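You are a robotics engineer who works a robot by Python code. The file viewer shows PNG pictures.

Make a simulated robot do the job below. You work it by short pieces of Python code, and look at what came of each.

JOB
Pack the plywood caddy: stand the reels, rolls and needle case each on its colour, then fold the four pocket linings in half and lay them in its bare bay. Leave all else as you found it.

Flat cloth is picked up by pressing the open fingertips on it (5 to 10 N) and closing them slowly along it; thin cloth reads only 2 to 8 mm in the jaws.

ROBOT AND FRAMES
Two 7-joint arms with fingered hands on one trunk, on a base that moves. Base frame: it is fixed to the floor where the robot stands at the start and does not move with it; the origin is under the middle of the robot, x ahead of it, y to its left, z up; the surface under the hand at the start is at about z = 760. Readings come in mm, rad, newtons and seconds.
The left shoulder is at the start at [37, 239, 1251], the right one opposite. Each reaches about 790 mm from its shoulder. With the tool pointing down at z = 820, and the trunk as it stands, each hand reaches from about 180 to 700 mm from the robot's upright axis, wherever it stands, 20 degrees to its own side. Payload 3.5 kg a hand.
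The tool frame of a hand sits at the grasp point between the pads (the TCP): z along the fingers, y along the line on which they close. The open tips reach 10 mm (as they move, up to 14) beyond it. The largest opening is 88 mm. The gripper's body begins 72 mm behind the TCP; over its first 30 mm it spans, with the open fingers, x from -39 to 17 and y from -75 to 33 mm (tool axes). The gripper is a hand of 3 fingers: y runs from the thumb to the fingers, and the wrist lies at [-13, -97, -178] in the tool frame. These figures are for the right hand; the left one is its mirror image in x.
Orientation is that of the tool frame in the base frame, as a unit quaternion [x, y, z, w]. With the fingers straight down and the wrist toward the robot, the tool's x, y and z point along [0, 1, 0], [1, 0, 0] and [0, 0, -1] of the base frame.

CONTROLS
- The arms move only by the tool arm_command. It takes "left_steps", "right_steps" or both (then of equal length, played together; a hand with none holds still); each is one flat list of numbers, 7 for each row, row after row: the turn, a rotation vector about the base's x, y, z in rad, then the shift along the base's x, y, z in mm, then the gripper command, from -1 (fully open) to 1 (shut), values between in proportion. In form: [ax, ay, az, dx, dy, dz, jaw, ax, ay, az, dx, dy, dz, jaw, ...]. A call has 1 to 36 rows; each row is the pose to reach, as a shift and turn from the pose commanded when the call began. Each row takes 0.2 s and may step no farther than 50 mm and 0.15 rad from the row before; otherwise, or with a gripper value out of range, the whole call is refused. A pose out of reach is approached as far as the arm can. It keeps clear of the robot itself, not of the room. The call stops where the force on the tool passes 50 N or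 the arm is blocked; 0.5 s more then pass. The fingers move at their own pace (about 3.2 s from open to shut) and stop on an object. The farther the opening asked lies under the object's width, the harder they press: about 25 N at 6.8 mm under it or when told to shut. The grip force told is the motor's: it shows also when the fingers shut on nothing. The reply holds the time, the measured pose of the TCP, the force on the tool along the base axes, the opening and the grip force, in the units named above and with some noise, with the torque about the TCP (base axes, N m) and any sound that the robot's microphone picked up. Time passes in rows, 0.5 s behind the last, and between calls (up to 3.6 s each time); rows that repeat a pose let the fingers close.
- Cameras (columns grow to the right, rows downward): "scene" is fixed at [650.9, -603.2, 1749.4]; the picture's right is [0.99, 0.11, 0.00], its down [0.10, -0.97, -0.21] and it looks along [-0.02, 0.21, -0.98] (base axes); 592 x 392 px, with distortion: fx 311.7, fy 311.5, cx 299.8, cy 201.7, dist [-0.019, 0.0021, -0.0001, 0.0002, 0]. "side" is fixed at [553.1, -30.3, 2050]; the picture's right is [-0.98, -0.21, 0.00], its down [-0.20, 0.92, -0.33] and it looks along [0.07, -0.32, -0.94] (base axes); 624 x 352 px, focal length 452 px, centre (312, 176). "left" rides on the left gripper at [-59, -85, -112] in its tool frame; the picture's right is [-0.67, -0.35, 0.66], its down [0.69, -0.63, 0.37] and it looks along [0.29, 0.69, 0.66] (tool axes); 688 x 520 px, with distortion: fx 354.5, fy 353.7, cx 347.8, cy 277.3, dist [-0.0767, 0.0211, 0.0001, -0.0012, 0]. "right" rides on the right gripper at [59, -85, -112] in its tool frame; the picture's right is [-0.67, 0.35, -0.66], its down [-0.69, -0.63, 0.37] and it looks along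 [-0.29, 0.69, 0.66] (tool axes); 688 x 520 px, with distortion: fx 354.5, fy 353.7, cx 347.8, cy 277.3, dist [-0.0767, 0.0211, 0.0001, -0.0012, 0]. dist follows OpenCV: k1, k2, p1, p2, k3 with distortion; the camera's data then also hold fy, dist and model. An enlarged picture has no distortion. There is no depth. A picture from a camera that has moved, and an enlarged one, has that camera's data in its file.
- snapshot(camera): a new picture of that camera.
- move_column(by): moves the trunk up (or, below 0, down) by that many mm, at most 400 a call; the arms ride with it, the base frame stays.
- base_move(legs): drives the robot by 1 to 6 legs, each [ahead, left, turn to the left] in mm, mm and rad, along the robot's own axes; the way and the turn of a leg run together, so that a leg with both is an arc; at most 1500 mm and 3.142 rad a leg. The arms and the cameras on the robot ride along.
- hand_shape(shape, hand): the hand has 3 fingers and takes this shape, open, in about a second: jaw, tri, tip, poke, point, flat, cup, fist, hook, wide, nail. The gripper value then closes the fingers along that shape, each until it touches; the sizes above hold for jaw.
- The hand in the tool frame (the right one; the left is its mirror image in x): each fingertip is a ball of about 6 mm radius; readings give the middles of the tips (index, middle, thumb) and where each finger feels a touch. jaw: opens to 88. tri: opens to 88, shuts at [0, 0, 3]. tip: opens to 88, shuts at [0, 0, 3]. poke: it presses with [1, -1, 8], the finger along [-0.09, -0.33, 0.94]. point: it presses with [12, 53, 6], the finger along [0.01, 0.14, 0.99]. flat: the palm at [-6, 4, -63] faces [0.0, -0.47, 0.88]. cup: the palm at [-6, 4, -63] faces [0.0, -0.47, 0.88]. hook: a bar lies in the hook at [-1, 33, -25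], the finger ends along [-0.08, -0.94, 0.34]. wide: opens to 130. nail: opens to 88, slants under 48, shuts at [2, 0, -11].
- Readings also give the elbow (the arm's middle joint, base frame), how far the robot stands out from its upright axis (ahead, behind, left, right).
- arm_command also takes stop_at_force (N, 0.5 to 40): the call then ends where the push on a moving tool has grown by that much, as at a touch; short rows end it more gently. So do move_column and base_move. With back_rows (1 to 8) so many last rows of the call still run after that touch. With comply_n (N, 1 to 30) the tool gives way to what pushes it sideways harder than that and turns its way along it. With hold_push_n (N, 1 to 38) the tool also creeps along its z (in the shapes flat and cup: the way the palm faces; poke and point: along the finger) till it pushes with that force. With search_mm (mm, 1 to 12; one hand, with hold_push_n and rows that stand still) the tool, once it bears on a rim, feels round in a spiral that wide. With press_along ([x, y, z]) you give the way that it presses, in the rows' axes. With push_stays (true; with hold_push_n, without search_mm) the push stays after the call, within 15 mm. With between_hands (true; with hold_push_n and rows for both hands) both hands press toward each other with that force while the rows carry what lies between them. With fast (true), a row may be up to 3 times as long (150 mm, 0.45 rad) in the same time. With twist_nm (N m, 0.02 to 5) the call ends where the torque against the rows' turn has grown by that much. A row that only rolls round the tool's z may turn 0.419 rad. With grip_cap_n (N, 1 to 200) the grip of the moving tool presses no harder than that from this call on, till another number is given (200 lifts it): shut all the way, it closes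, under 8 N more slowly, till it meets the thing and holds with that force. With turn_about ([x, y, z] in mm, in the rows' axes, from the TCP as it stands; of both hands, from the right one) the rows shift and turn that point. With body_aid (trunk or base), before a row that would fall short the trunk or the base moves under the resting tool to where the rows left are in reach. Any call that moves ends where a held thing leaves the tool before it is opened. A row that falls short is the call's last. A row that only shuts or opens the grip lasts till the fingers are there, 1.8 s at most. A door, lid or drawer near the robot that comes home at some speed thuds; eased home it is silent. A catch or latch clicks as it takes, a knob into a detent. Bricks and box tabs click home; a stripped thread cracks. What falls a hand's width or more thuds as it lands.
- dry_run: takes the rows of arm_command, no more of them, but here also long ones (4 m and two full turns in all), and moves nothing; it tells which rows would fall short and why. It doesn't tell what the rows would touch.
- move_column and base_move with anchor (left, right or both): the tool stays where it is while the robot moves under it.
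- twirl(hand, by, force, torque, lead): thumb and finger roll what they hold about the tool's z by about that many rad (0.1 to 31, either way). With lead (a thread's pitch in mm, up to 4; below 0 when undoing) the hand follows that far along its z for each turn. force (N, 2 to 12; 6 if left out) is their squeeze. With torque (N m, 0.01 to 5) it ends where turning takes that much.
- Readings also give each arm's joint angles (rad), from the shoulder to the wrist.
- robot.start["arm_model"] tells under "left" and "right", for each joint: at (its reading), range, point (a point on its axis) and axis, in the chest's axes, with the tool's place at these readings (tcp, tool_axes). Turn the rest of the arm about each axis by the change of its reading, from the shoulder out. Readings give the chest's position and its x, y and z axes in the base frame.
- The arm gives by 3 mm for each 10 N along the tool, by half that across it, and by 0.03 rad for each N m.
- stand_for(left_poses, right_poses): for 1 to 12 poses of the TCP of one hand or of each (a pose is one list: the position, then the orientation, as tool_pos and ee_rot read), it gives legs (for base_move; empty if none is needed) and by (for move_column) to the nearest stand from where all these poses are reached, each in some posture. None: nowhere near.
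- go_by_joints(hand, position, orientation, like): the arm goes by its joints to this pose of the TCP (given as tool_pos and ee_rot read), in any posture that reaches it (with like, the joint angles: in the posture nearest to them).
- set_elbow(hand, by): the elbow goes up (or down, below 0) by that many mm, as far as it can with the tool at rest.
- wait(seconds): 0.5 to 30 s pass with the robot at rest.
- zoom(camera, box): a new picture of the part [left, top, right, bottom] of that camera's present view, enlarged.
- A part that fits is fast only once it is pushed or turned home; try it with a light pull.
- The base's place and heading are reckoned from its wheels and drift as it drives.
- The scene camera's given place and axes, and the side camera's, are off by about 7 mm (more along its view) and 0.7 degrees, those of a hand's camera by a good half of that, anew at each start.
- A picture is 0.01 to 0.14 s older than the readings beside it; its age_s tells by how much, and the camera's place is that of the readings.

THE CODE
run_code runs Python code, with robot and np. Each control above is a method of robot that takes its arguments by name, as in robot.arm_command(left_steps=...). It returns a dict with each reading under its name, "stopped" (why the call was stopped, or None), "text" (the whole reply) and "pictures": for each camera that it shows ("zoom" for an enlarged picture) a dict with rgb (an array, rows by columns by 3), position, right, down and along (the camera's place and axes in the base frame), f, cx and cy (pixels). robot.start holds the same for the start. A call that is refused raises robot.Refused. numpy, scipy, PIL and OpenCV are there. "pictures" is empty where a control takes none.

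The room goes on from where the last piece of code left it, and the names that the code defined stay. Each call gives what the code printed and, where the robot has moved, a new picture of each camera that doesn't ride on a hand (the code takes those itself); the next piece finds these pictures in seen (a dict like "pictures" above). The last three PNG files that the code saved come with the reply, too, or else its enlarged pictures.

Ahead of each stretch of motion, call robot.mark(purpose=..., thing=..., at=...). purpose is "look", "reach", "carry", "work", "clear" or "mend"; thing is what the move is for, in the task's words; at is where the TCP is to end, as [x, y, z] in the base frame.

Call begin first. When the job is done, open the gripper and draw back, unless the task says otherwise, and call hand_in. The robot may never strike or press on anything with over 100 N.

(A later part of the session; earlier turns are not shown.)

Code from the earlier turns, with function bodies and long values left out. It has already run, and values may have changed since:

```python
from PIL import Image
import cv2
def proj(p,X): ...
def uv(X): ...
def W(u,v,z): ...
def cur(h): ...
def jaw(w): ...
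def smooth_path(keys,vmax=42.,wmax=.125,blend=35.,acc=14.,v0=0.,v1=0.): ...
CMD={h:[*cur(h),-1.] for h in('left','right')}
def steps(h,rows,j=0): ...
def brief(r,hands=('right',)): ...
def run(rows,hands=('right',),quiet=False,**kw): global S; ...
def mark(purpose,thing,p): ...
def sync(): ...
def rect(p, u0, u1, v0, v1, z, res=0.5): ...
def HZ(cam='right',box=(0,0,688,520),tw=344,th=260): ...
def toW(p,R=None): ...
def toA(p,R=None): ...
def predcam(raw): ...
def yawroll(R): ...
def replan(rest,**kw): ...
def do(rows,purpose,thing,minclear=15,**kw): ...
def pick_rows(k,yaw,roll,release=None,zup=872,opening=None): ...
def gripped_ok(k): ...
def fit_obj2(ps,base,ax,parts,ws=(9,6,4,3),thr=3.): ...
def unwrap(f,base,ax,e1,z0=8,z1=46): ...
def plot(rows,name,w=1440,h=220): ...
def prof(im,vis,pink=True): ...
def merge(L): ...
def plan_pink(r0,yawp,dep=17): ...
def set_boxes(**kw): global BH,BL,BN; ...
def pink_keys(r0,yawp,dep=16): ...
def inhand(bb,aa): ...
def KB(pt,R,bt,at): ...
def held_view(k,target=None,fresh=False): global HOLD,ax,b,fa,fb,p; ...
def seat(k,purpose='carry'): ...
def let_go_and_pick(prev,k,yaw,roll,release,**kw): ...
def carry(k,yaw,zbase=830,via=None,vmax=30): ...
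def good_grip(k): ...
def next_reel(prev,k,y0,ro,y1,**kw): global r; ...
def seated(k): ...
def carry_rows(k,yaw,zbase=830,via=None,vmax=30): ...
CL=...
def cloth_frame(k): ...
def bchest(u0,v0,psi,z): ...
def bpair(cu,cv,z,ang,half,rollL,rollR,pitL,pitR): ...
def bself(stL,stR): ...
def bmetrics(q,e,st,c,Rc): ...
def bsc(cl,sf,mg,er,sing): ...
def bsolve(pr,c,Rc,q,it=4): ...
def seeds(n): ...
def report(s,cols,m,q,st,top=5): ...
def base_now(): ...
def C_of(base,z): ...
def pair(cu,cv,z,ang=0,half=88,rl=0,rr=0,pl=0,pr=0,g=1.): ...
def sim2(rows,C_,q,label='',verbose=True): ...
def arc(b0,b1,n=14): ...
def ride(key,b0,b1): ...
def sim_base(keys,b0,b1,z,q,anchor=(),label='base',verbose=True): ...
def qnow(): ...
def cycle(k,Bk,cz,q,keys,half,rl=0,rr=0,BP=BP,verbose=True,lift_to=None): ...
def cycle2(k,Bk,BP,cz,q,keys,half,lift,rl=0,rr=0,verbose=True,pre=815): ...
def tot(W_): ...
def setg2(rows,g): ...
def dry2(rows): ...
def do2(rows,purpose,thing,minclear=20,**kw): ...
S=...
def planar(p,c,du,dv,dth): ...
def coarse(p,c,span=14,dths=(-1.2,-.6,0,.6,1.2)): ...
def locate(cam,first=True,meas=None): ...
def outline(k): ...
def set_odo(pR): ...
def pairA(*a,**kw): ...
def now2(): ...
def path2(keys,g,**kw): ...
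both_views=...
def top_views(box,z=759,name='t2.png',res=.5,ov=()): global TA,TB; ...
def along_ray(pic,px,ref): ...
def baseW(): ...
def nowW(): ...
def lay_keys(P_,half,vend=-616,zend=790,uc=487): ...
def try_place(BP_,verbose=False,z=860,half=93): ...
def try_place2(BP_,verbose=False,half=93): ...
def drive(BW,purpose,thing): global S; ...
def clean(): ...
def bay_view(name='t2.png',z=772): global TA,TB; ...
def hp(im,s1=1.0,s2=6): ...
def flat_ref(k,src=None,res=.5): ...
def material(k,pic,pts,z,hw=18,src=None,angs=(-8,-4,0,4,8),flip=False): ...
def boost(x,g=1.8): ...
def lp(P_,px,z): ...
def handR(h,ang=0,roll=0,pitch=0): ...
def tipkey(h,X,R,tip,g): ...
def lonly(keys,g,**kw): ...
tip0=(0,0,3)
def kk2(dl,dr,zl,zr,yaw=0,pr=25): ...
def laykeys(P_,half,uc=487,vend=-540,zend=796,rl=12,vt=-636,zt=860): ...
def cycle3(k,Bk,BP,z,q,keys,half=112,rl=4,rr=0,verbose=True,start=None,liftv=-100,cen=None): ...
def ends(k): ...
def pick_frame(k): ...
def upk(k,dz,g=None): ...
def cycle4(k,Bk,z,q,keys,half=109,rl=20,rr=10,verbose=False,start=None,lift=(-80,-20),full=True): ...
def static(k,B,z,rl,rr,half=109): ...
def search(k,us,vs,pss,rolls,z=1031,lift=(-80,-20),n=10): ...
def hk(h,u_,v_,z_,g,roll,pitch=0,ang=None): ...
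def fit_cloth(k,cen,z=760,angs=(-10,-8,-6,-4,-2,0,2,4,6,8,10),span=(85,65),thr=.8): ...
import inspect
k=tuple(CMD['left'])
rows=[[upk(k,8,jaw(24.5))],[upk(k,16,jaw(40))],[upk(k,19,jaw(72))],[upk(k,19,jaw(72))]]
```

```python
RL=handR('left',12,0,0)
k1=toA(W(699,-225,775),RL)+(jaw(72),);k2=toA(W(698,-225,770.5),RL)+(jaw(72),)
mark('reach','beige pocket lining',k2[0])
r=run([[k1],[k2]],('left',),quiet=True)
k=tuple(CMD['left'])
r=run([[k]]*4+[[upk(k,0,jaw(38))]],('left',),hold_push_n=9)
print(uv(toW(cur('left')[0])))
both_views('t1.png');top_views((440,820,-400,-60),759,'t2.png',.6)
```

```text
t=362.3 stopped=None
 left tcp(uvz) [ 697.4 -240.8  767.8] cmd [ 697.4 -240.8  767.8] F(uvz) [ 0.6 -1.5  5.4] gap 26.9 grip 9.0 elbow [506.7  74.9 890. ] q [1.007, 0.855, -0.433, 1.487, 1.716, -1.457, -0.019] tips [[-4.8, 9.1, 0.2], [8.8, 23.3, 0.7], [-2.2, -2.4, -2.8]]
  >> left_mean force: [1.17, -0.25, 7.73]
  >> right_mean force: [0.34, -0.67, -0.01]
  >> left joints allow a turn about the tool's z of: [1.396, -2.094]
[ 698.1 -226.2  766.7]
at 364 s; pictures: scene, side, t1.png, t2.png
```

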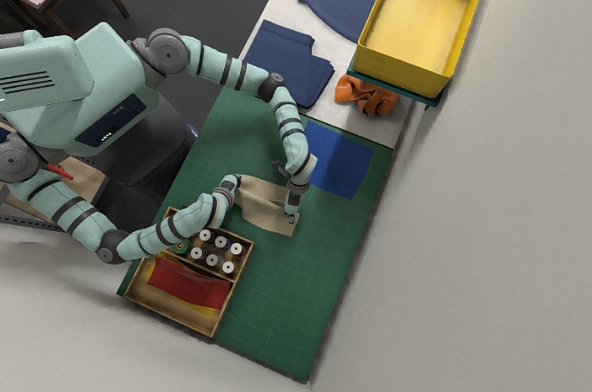

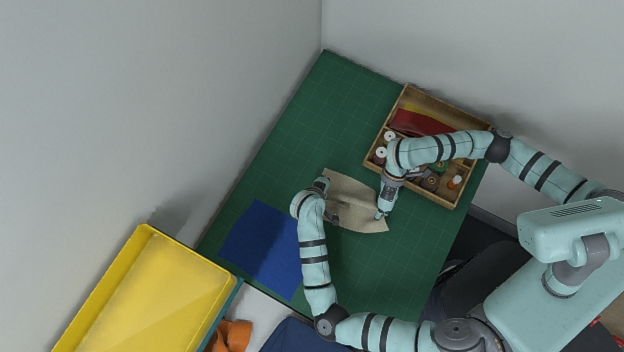

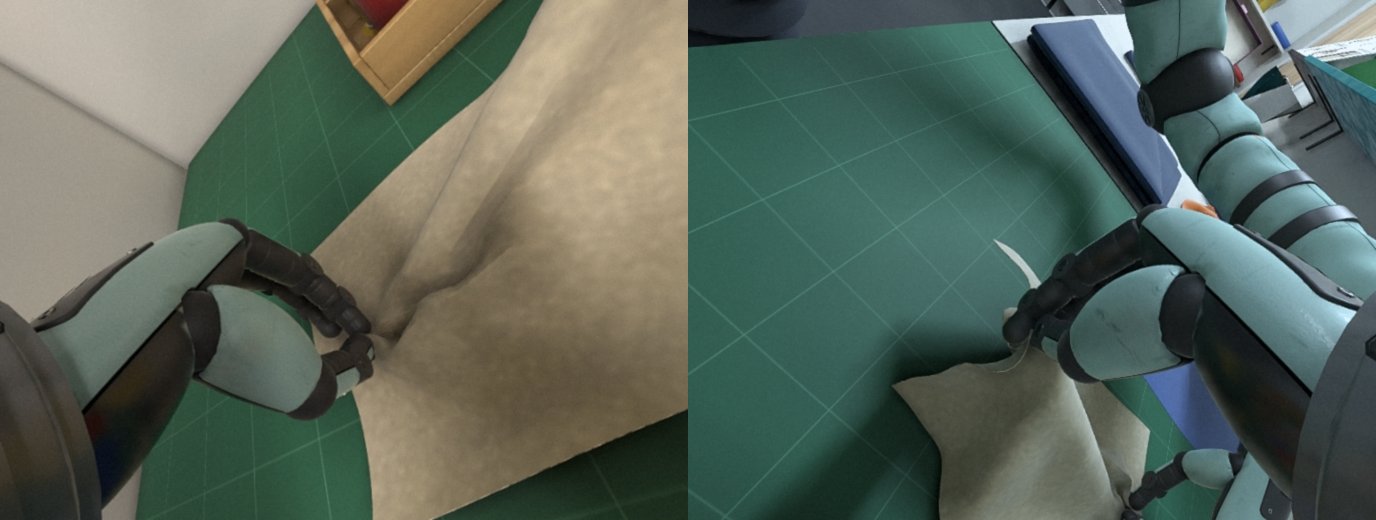

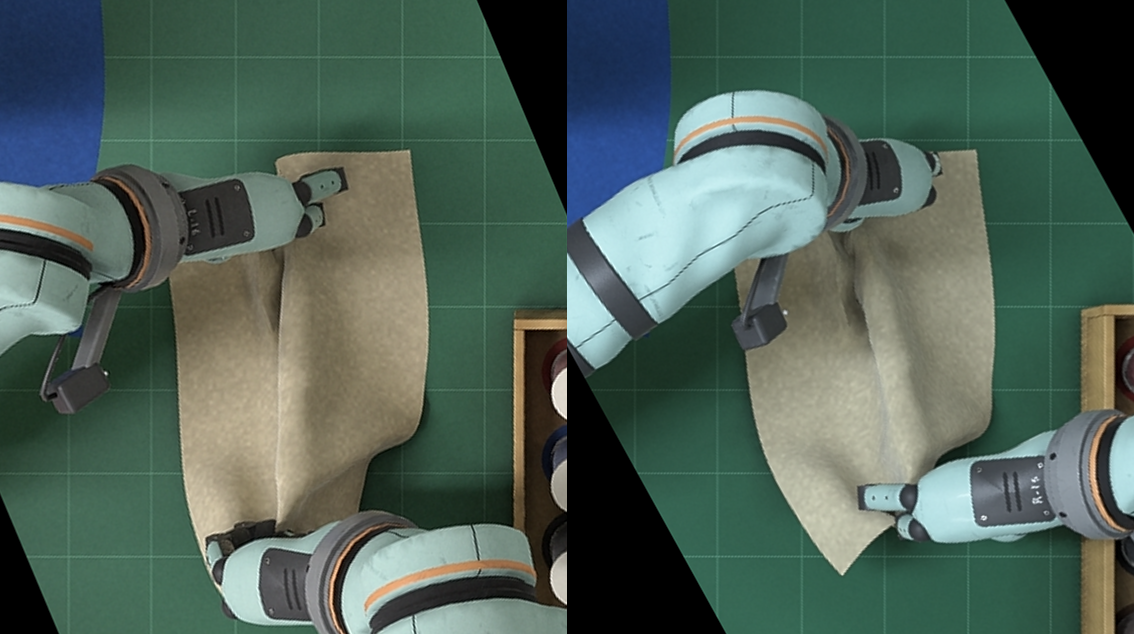

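```python
a=robot.zoom(camera='left',box=[250,230,470,440])['pictures']['zoom']['rgb'];b_=robot.zoom(camera='right',box=[340,380,520,520])['pictures']['zoom']['rgb']
print(a.shape,b_.shape)
h_=520
A_=cv2.resize(boost(a) if False else a,(int(a.shape[1]*h_/a.shape[0]),h_));B_=cv2.resize(b_,(int(b_.shape[1]*h_/b_.shape[0]),h_))
Image.fromarray(np.hstack([A_,B_])).save('t1.png')
top_views((620,780,-330,-130),759,'t2.png',.3)
print(S['text'])
```

```text
(516, 688, 3) (516, 688, 3)
clock: 362.3
left_tool_pos: [599.5, -430.0, 767.8]
left_ee_rot: [0.999, -0.053, 0.0, 0.003]
left_wrist_force: [0.2, -1.6, 5.4]
left_mean force: [1.17, -0.25, 7.73]
left_wrist_torque: [-0.1, -0.02, -0.13]
left_finger_gap: 26.9
left_grasp_force: 9.0
left_shape: jaw
left_fingertips: [[-4.8, 9.1, 0.2], [8.8, 23.3, 0.7], [-2.2, -2.4, -2.8]]
left_joint angles: [1.007, 0.855, -0.433, 1.487, 1.716, -1.457, -0.019]
left_elbow: [507.0, -73.0, 890.0]
right_tool_pos: [420.3, -398.8, 839.0]
right_ee_rot: [0.112, 0.994, -0.001, -0.003]
right_wrist_force: [0.3, -1.0, 1.1]
right_mean force: [0.34, -0.67, -0.01]
right_wrist_torque: [0.14, 0.03, -0.01]
right_finger_gap: 4.2
right_grasp_force: 25.2
right_shape: jaw
right_fingertips: [[4.5, 2.0, 2.2], [-8.9, 16.5, 3.6], [-2.3, 9.5, -3.0]]
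right_joint angles: [1.513, 0.291, -0.829, 1.377, 2.142, -1.766, -0.265]
right_elbow: [152.0, -596.0, 940.0]
left joints allow a turn about the tool's z of: [1.396, -2.094]
trunk travel left (down, up): [-119.0, 335.0]
robot x, y, heading: [-6.5, -165.2, -0.735]
stands out: [670.0, 260.0, 490.0, 300.0]
chest position: [38.6, -207.4, 1031.4]
chest axes: [[0.7089, -0.6404, -0.2956], [0.6703, 0.7421, -0.0003], [0.2195, -0.1979, 0.9553]]
at 368 s; pictures: t1.png, t2.png
```

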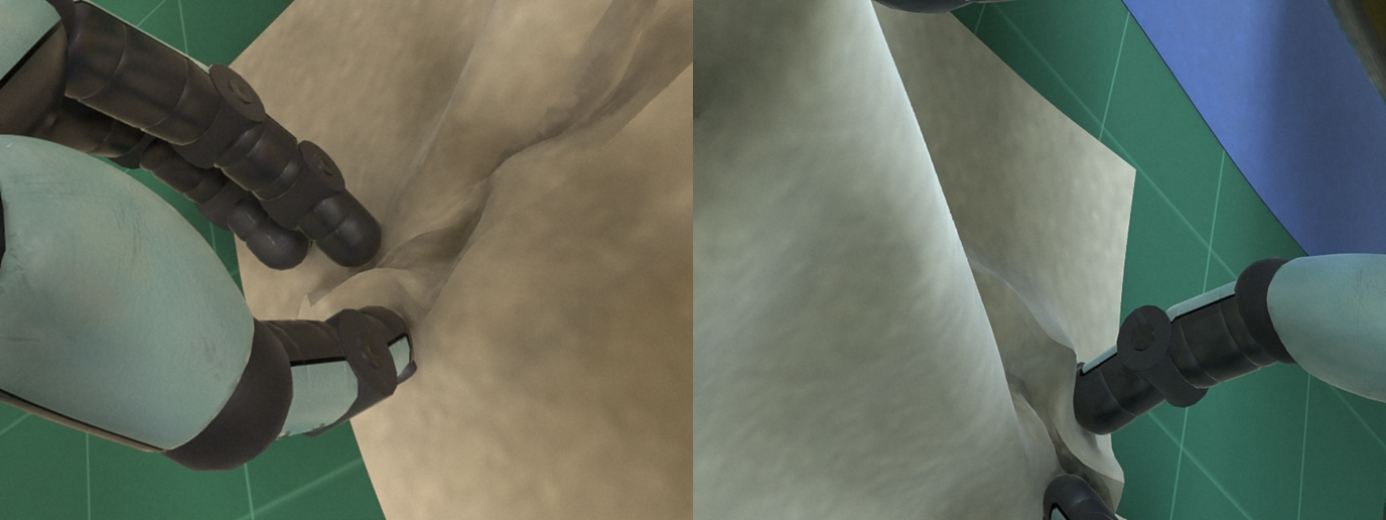

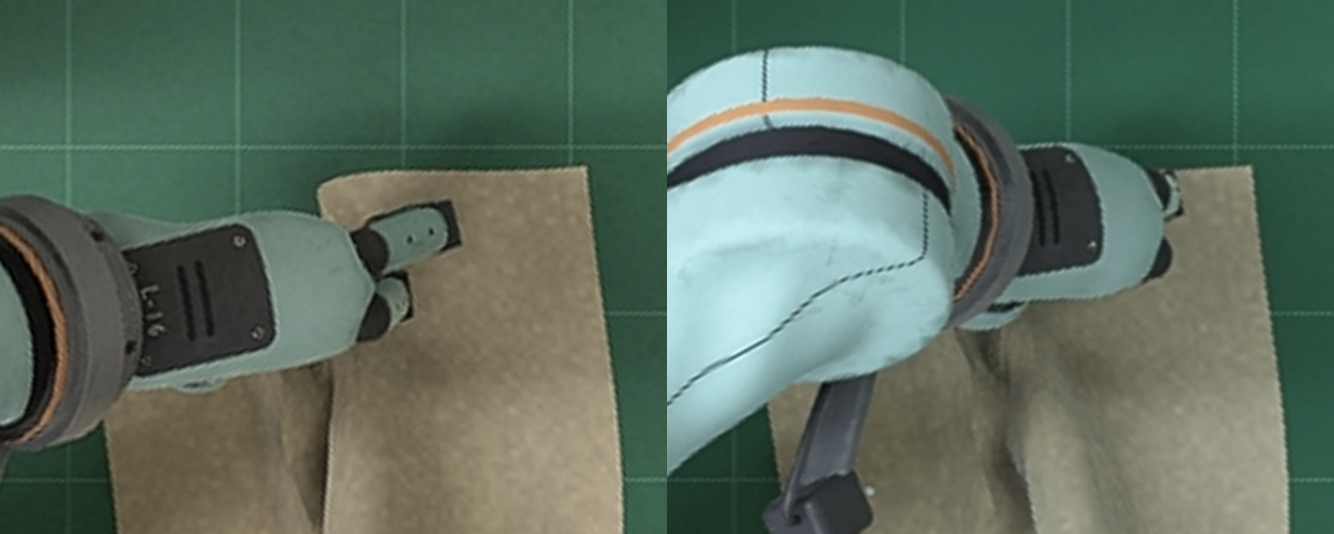

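```python
for k_ in ('beige','blue','red'):
    try:
        ref,xs,ys=flat_ref(k_);print(k_,xs[[0,-1]],ys[[0,-1]],cloth_frame(k_))
    except Exception as e: print(k_,e)
```

```text
beige [ 135.  -134.5] [ 110.  -109.5] (array([ 746.1, -239.8]), np.float64(0.3818890577100252))
blue [ 135.  -134.5] [ 110.  -109.5] (array([746.5, -15.6]), np.float64(-2.644148775575234))
red [ 135.  -134.5] [ 110.  -109.5] (array([457.3, -14.6]), np.float64(-0.7074625360513662))
at 368 s; pictures: none, as the robot has not moved
```

```python
print(CL['beige'],CL['blue'])
S=robot.wait(seconds=.5) if False else S
PL=predcam(HZ('left'));PR=predcam(HZ('right'))
ims=[]
for P_ in (PL,PR):
    im,us,vs=rect(P_,600,760,-330,-110,759,.35);im=im.copy()
    for u_ in range(600,761,20): cv2.line(im,(0,int((760-u_)/.35)),(8,int((760-u_)/.35)),(255,255,0),1);cv2.putText(im,str(u_),(10,int((760-u_)/.35)+4),0,.35,(255,255,0))
    for v_ in range(-320,-110,20): cv2.line(im,(int((-110-v_)/.35),0),(int((-110-v_)/.35),8),(255,255,0),1);cv2.putText(im,str(v_),(int((-110-v_)/.35)-14,20),0,.35,(255,255,0))
    ims.append(im)
Image.fromarray(np.hstack(ims)).save('t1.png')
```

```text
[(621.4, -141.5), (623.3, -339.8), (870.7, -338.4), (869.1, -139.6)] [(627.4, 89.3), (618.7, -109.1), (865.8, -120.2), (874, 77.6)]
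at 375 s; pictures: t1.png
```

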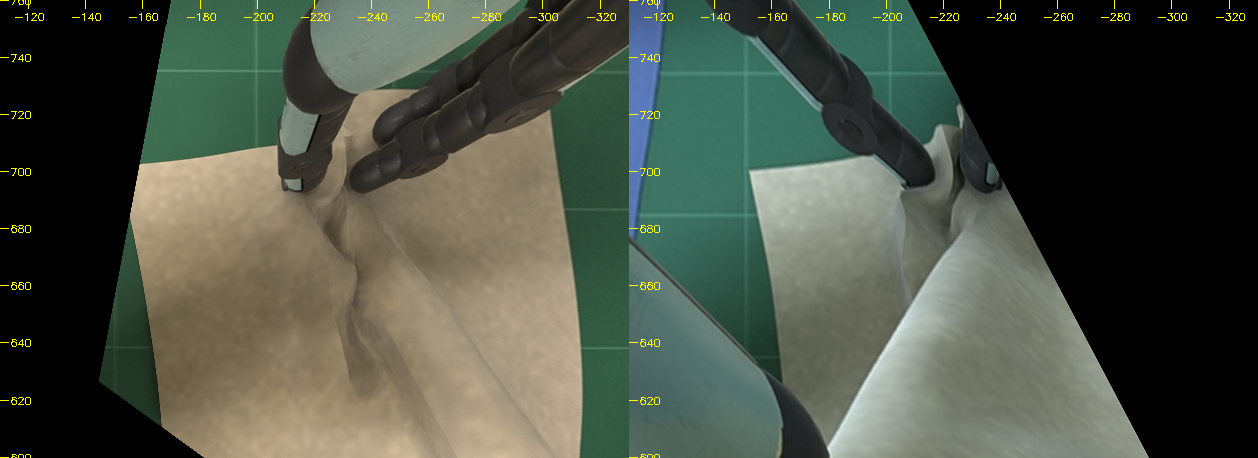

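```python
k=tuple(CMD['left'])
rows=[[upk(k,8,jaw(38))],[upk(k,17,jaw(42))],[upk(k,17,jaw(42))]]
mark('reach','beige pocket lining',rows[-1][0][0])
r=run(rows,('left',));sync()
print(uv(toW(cur('left')[0])))
def pinch_views(name='t1.png',lb=(250,230,470,440),rb=(340,380,520,520)):
    a=robot.zoom(camera='left',box=list(lb))['pictures']['zoom']['rgb'];b_=robot.zoom(camera='right',box=list(rb))['pictures']['zoom']['rgb']
    Image.fromarray(np.hstack([a,b_])).save(name)
both_views('t0.png');pinch_views();top_views((440,820,-400,-60),759,'t2.png',.6)
```

```text
t=376.1 stopped=None
 left tcp(uvz) [ 697.7 -239.   782.5] cmd [ 697.4 -240.8  784.8] F(uvz) [-0.2 -1.  -0.4] gap 40.9 grip 0.1 elbow [510.6  76.  899. ] q [1.031, 0.876, -0.436, 1.503, 1.745, -1.489, 0.016] tips [[-4.9, 26.9, 3.0], [8.4, 27.2, 2.9], [-0.1, -27.1, 2.0]]
  >> left joints allow a turn about the tool's z of: [1.396, -1.745]
[ 698.4 -224.4  781.4]
at 376 s; pictures: scene, side, t0.png, t1.png, t2.png
```

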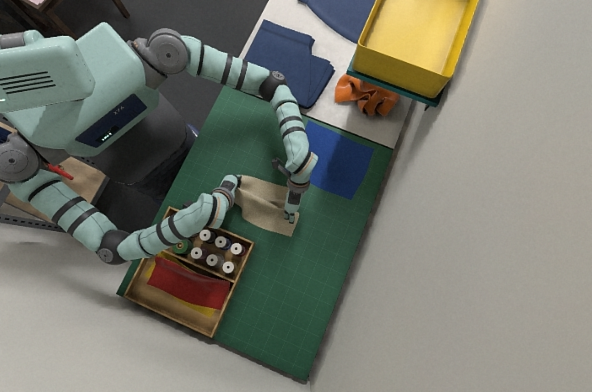

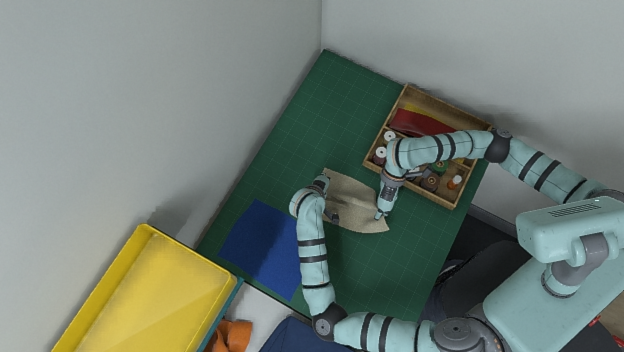

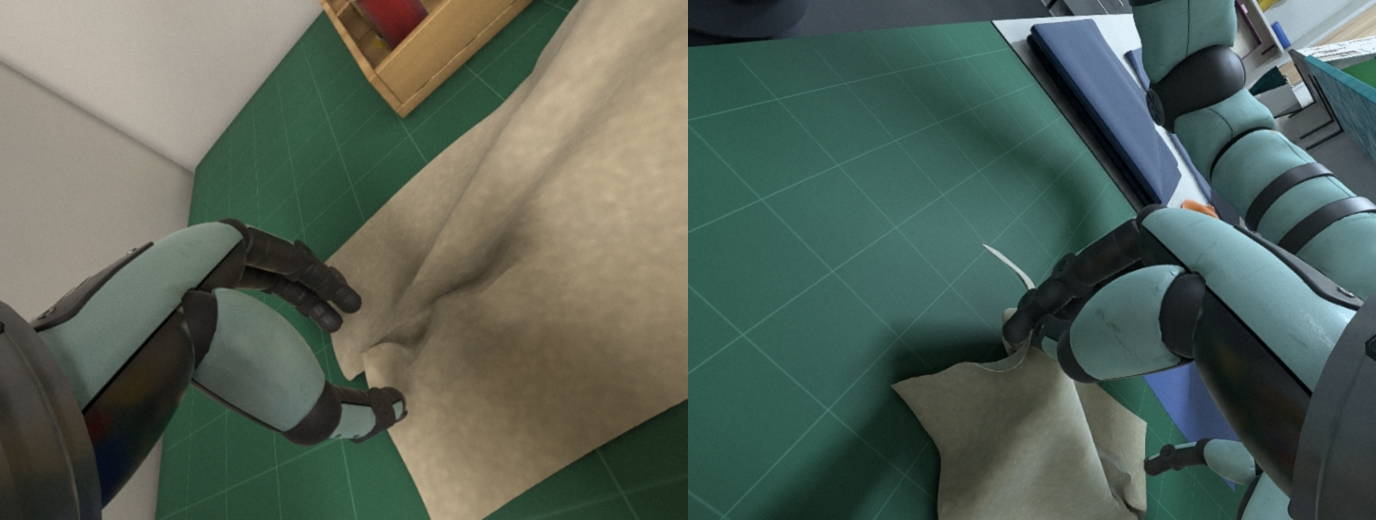

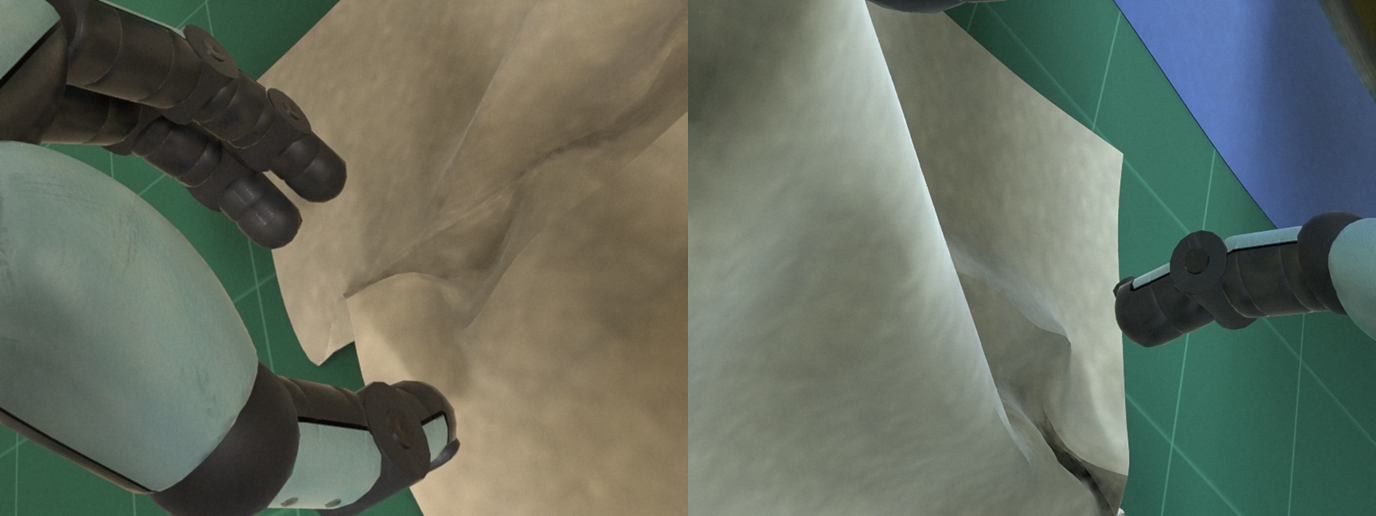

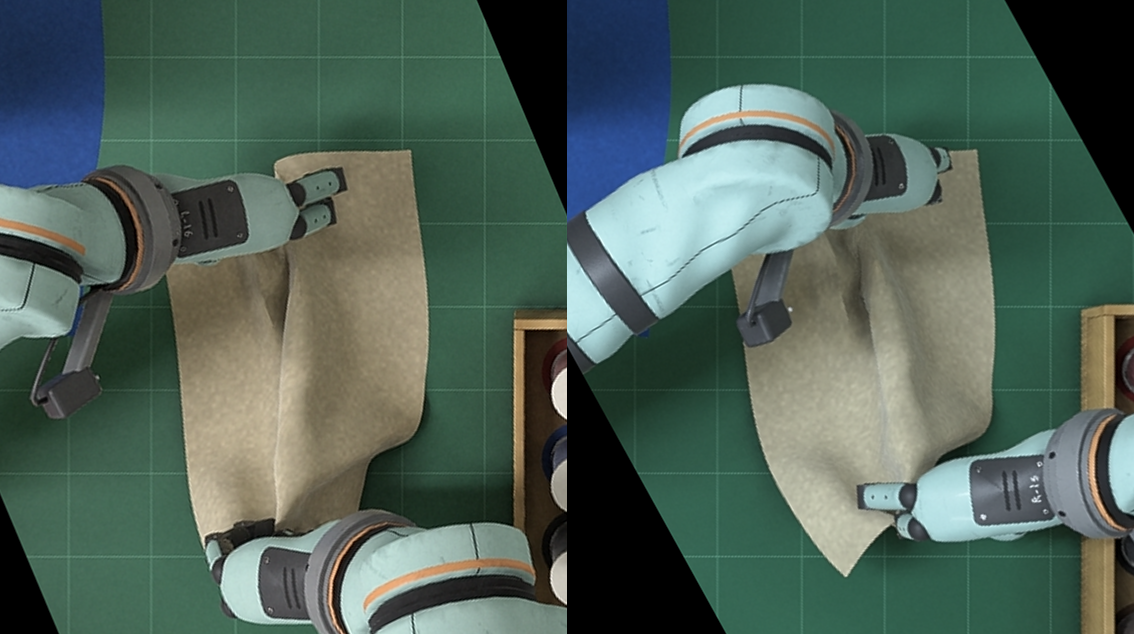

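```python
ZL=robot.zoom(camera='left',box=[320,290,470,403])['pictures']['zoom'];ZR=robot.zoom(camera='right',box=[380,430,500,520])['pictures']['zoom']
ZL=predcam(ZL);ZR=predcam(ZR)
ims=[]
for P_ in (ZL,ZR):
    im=P_['rgb'].copy();g=cv2.createCLAHE(3.,(4,4));lab=cv2.cvtColor(im,cv2.COLOR_RGB2LAB);lab[...,0]=g.apply(lab[...,0]);im=cv2.cvtColor(lab,cv2.COLOR_LAB2RGB)
    for u_ in (660,680,700,720):
        for v_ in range(-260,-170,10):
            q=proj(P_,W(u_,v_,759))[0]
            if 0<q[0]<688 and 0<q[1]<516:
                cv2.circle(im,tuple(int(x) for x in q),2,(255,0,255),-1)
                if v_%20==0: cv2.putText(im,'%d,%d'%(u_,v_),(int(q[0])+3,int(q[1])),0,.35,(0,0,255))
    ims.append(im)
Image.fromarray(np.hstack(ims)).save('t1.png')
top_views((640,760,-300,-150),759,'t2.png',.25)
```

```text
at 376 s; pictures: t1.png, t2.png
```

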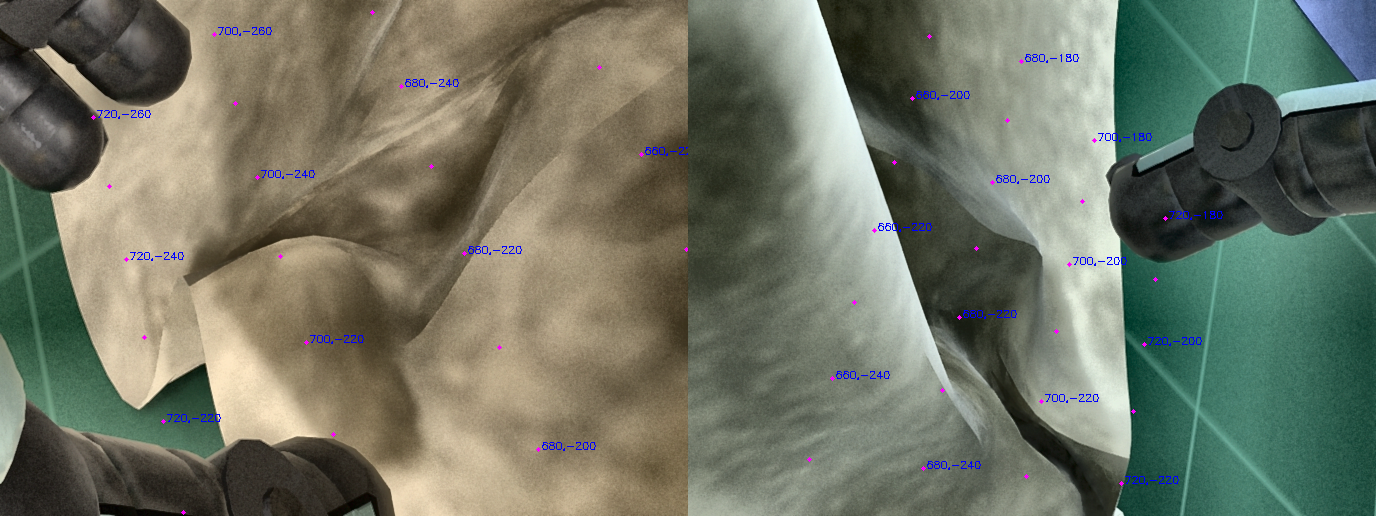

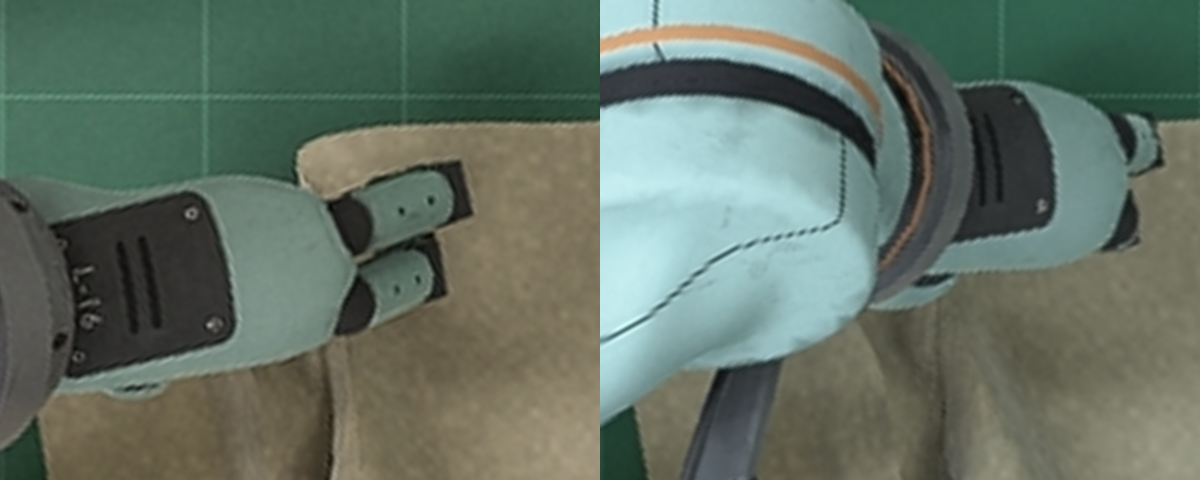

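```python
RL=handR('left',12,0,0)
k1=toA(W(697,-225,774),RL)+(jaw(42),);k2=toA(W(696,-225,770.5),RL)+(jaw(42),)
mark('mend','beige pocket lining',k2[0])
r=run([[k1],[k2]],('left',),quiet=True)
k=tuple(CMD['left'])
r=run([[k]]*3+[[upk(k,0,jaw(86))]],('left',),hold_push_n=7)
print(uv(toW(cur('left')[0])))
both_views('t1.png');top_views((440,820,-400,-60),759,'t2.png',.6)
```

```text
t=379.0 stopped=None
 left tcp(uvz) [ 694.5 -240.4  768.6] cmd [ 694.5 -240.4  768.6] F(uvz) [ 0.4 -0.7  5.9] gap 80.8 grip 4.7 elbow [507.4  76.1 891. ] q [1.007, 0.86, -0.44, 1.499, 1.716, -1.459, -0.005] tips [[-4.7, 46.8, 2.9], [9.5, 52.3, 2.6], [-0.5, -46.1, 2.4]]
  >> left_mean force: [0.27, 0.23, 4.14]
  >> right_mean force: [1.29, -0.44, -1.0]
  >> left joints allow a turn about the tool's z of: [1.396, -1.745]
[ 695.3 -225.9  767.5]
at 380 s; pictures: scene, side, t1.png, t2.png
```

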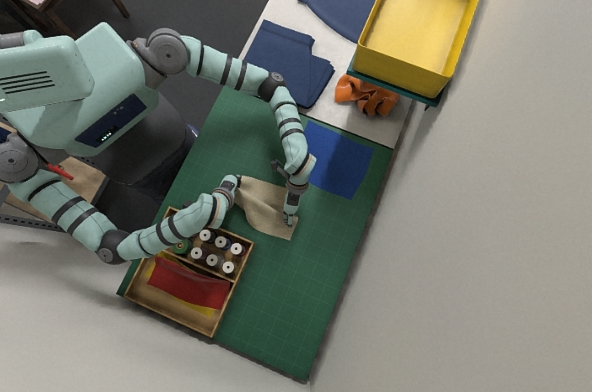

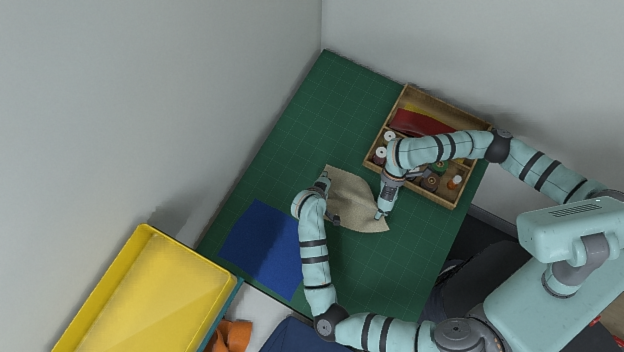

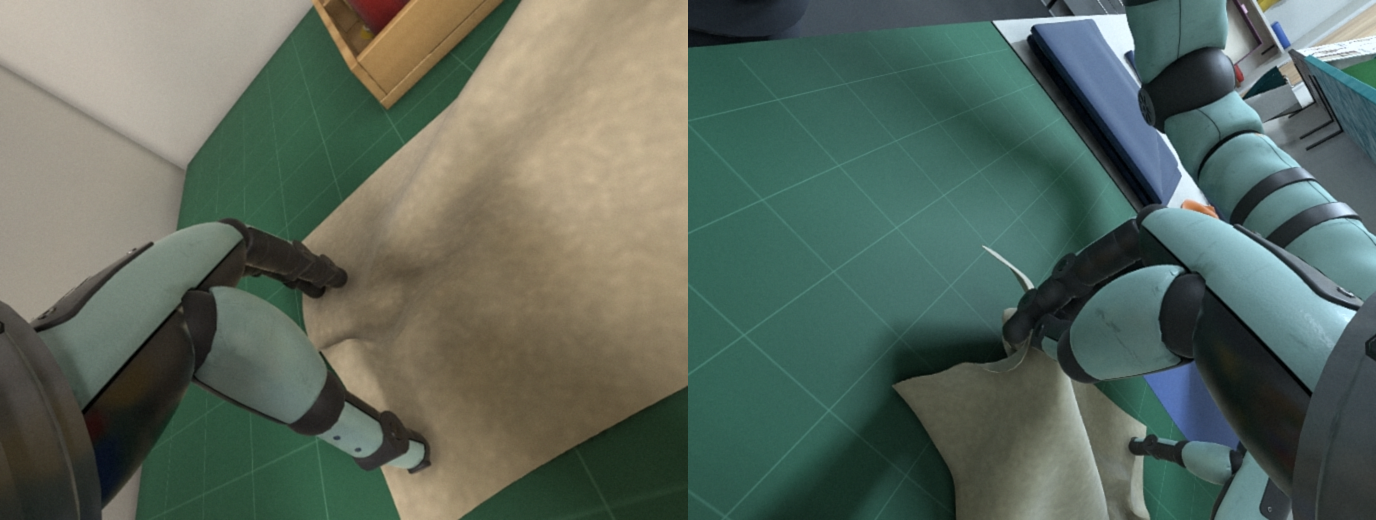

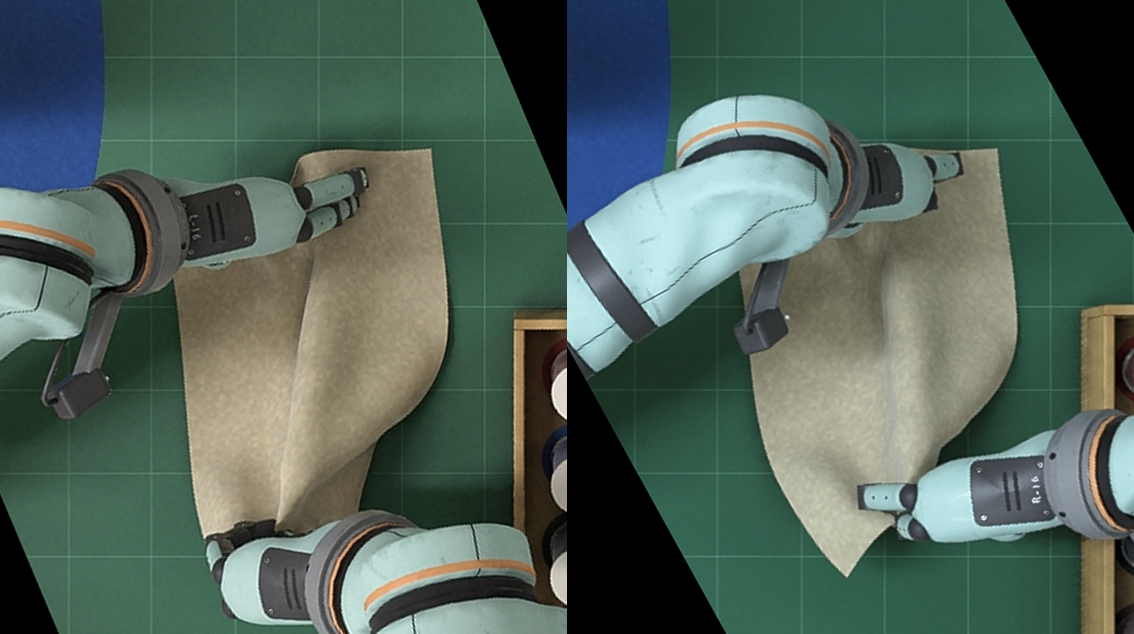

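```python
def grid_views(lb,rb,us=(660,680,700,720),vs=range(-290,-140,10),name='t1.png'):
    global ZL,ZR
    ZL=predcam(robot.zoom(camera='left',box=list(lb))['pictures']['zoom']);ZR=predcam(robot.zoom(camera='right',box=list(rb))['pictures']['zoom'])
    ims=[]
    for P_ in (ZL,ZR):
        im=P_['rgb'].copy();g=cv2.createCLAHE(3.,(4,4));lab=cv2.cvtColor(im,cv2.COLOR_RGB2LAB);lab[...,0]=g.apply(lab[...,0]);im=cv2.cvtColor(lab,cv2.COLOR_LAB2RGB)
        for u_ in us:
            for v_ in vs:
                q=proj(P_,W(u_,v_,759))[0]
                if 0<q[0]<688 and 0<q[1]<516:
                    cv2.circle(im,tuple(int(x) for x in q),2,(255,0,255),-1)
                    if v_%20==0: cv2.putText(im,'%d,%d'%(u_,v_),(int(q[0])+3,int(q[1])),0,.35,(0,0,255))
        ims.append(im)
    Image.fromarray(np.hstack(ims)).save(name)
grid_views((250,200,600,520),(330,380,520,520))
top_views((620,760,-340,-130),759,'t2.png',.33)
```

```text
at 382 s; pictures: t1.png, t2.png
```

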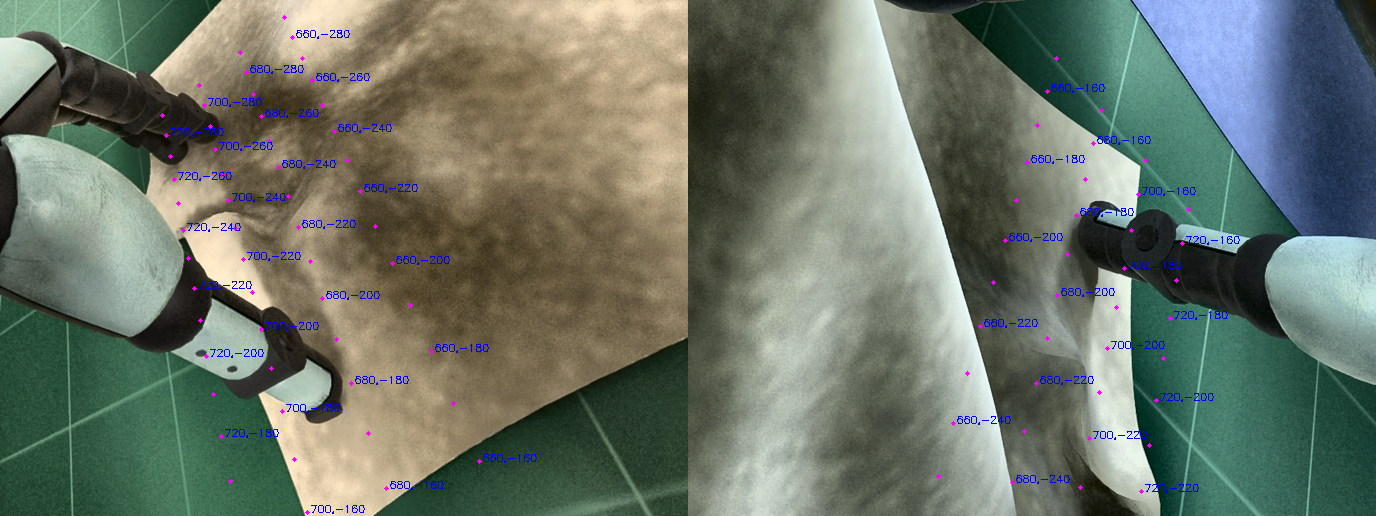

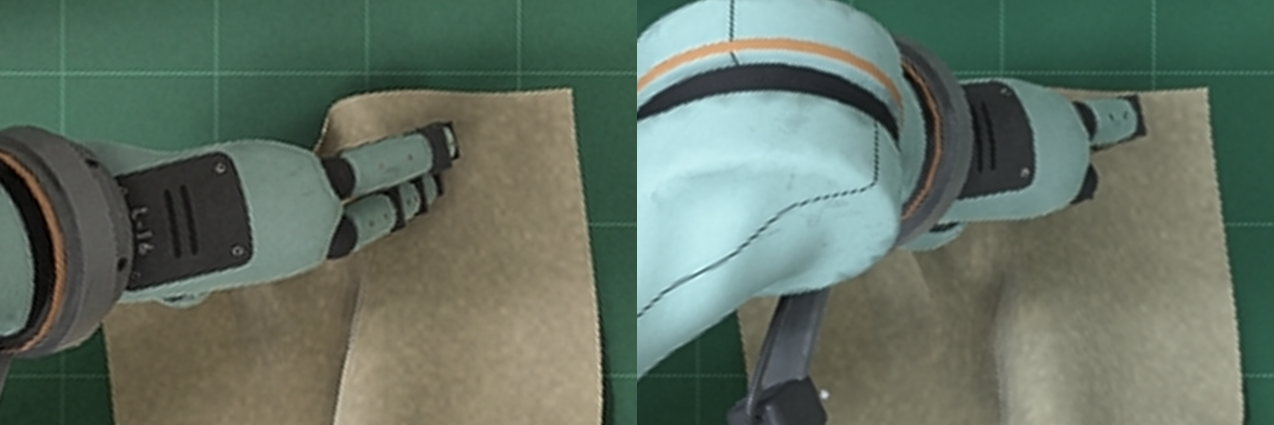

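```python
k=tuple(CMD['left']);pw=uv(toW(k[0]))
rows=[[k]]+[[toA(W(pw[0]+3*f,pw[1],pw[2]),handR('left',12-13*f,0,0))+(k[2],)] for f in (.15,.35,.55,.75,.9,1.)]
mark('mend','beige pocket lining',rows[-1][0][0])
r=run(rows,('left',),hold_push_n=9)
print(uv(toW(cur('left')[0])))
grid_views((250,200,600,520),(330,380,520,520));top_views((440,820,-400,-60),759,'t2.png',.6)
```

```text
t=383.3 stopped=None
 left tcp(uvz) [ 698.8 -239.8  769.1] cmd [ 698.8 -239.8  769.1] F(uvz) [3.3 0.1 8.6] gap 80.1 grip 0.6 elbow [514.2  60.4 897. ] q [1.063, 0.829, -0.436, 1.363, 1.885, -1.567, -0.258] tips [[-4.9, 45.0, 3.8], [11.0, 45.8, 2.7], [-1.7, -46.2, 3.6]]
  >> left joints allow a turn about the tool's z of: [1.047, -2.269]
[ 699.6 -225.2  768. ]
at 384 s; pictures: scene, side, t1.png, t2.png
```

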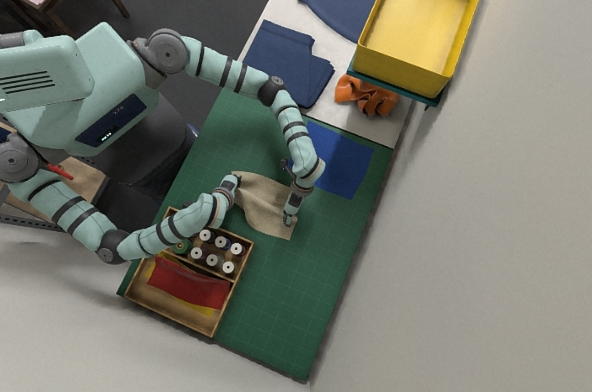

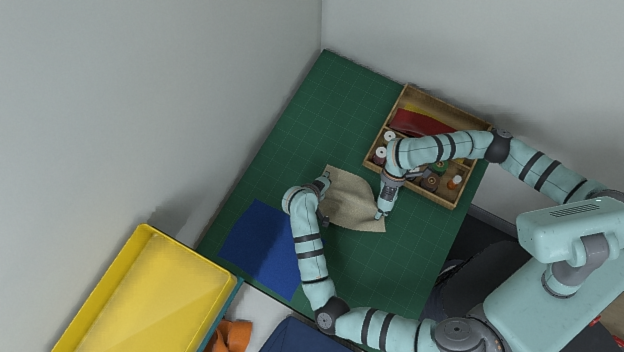

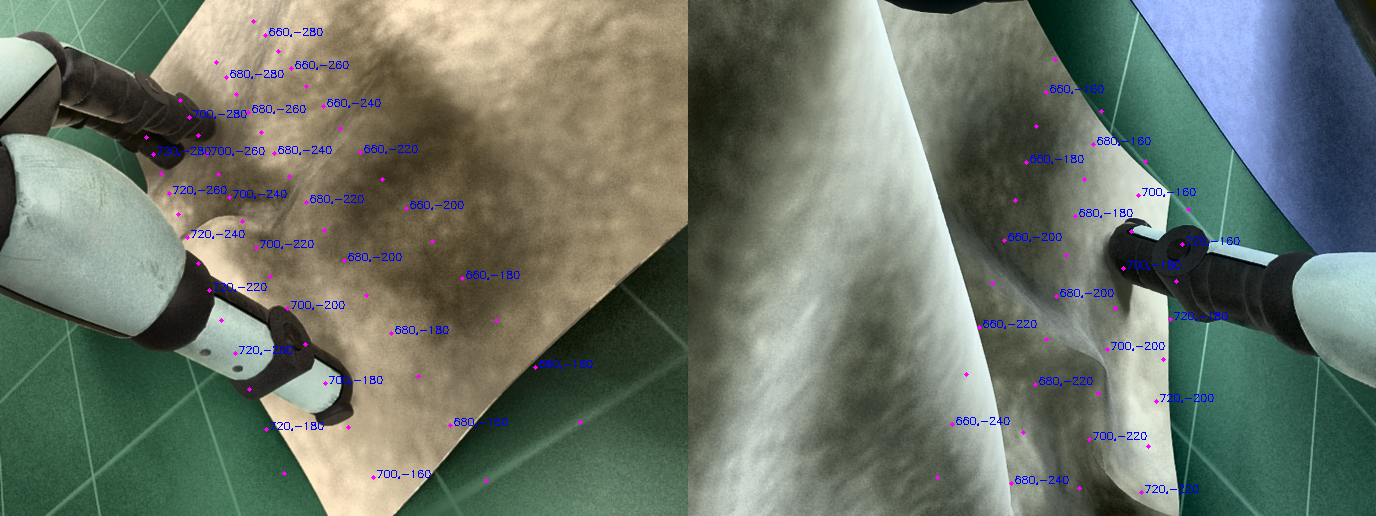

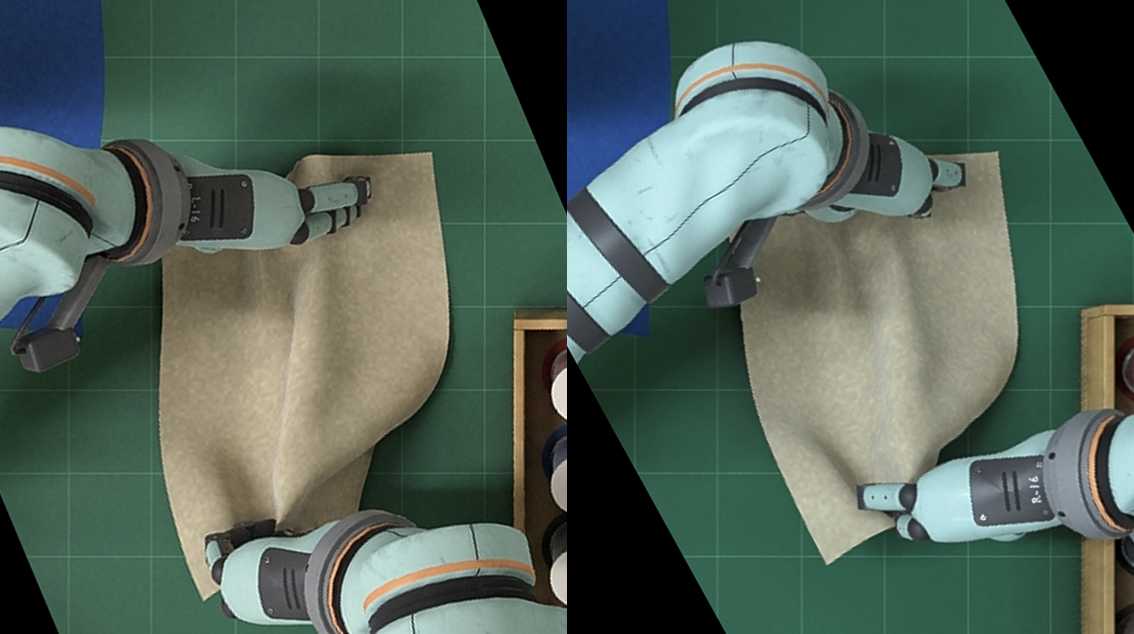

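```python
k=tuple(CMD['left'])
rows=[[upk(k,10,jaw(84))],[upk(k,19,jaw(76))]]
mark('reach','beige pocket lining',toA(W(702,-231,770)))
r=run(rows,('left',),quiet=True);sync();print(uv(toW(cur('left')[0])))
RL=handR('left',4,0,0)
k0=toA(W(702,-231,783),RL)+(jaw(39),)
r=run([[k0]]*7+[[upk(k0,-7)],[upk(k0,-12)]],('left',))
print(uv(toW(cur('left')[0])))
grid_views((250,200,600,520),(330,380,520,520))
```

```text
[ 699. -225.  783.]
t=387.7 stopped=None
 left tcp(uvz) [ 701.5 -246.   771.7] cmd [ 701.1 -245.7  772.1] F(uvz) [1.1 0.1 1.8] gap 38.1 grip 0.0 elbow [514.2  60.4 897. ] q [1.065, 0.831, -0.443, 1.388, 1.831, -1.522, -0.18] tips [[-5.4, 25.0, 4.5], [8.8, 24.9, 3.6], [-0.4, -25.5, 2.3]]
  >> left joints allow a turn about the tool's z of: [1.047, -2.269]
[ 702.4 -231.3  770.6]
at 388 s; pictures: scene, side, t1.png
```

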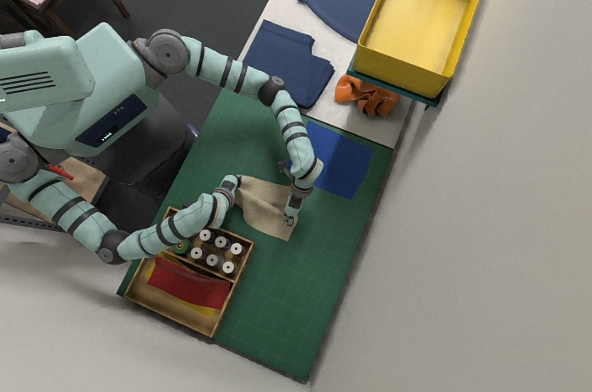

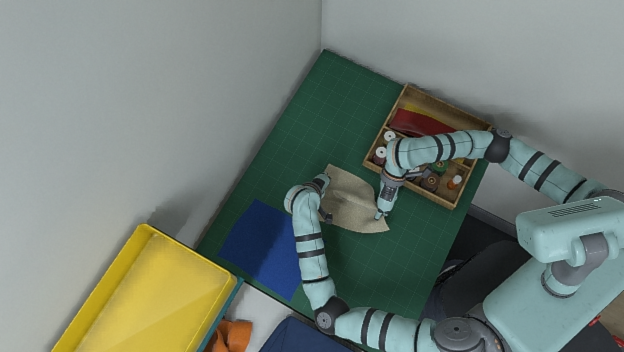

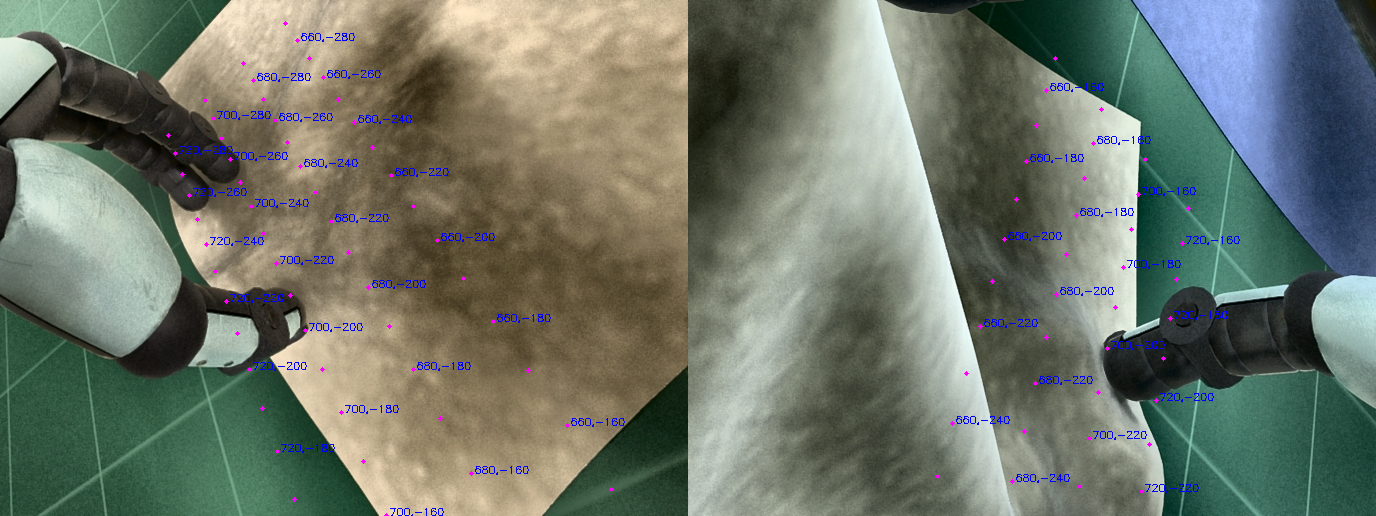

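```python
k=tuple(CMD['left'])
mark('work','beige pocket lining',k[0])
r=run([[k]]*4+[[upk(k,0,jaw(14))]],('left',),hold_push_n=9)
print(uv(toW(cur('left')[0])))
grid_views((250,200,600,520),(330,380,520,520));top_views((440,820,-400,-60),759,'t2.png',.6)
```

```text
t=390.7 stopped=None
 left tcp(uvz) [ 700.2 -246.2  768.3] cmd [ 700.2 -246.2  768.3] F(uvz) [-0.5  0.6  9.8] gap 7.3 grip 0.9 elbow [513.2  60.1 895. ] q [1.058, 0.824, -0.443, 1.381, 1.824, -1.513, -0.194] tips [[-4.8, 5.1, 2.3], [9.5, 4.6, 2.1], [-0.1, -4.3, -0.4]]
  >> left_mean force: [0.57, -0.8, 6.85]
  >> right_mean force: [-0.54, 0.2, -1.55]
  >> left joints allow a turn about the tool's z of: [1.047, -2.269]
[ 701.1 -231.5  767.2]
at 392 s; pictures: scene, side, t1.png, t2.png
```

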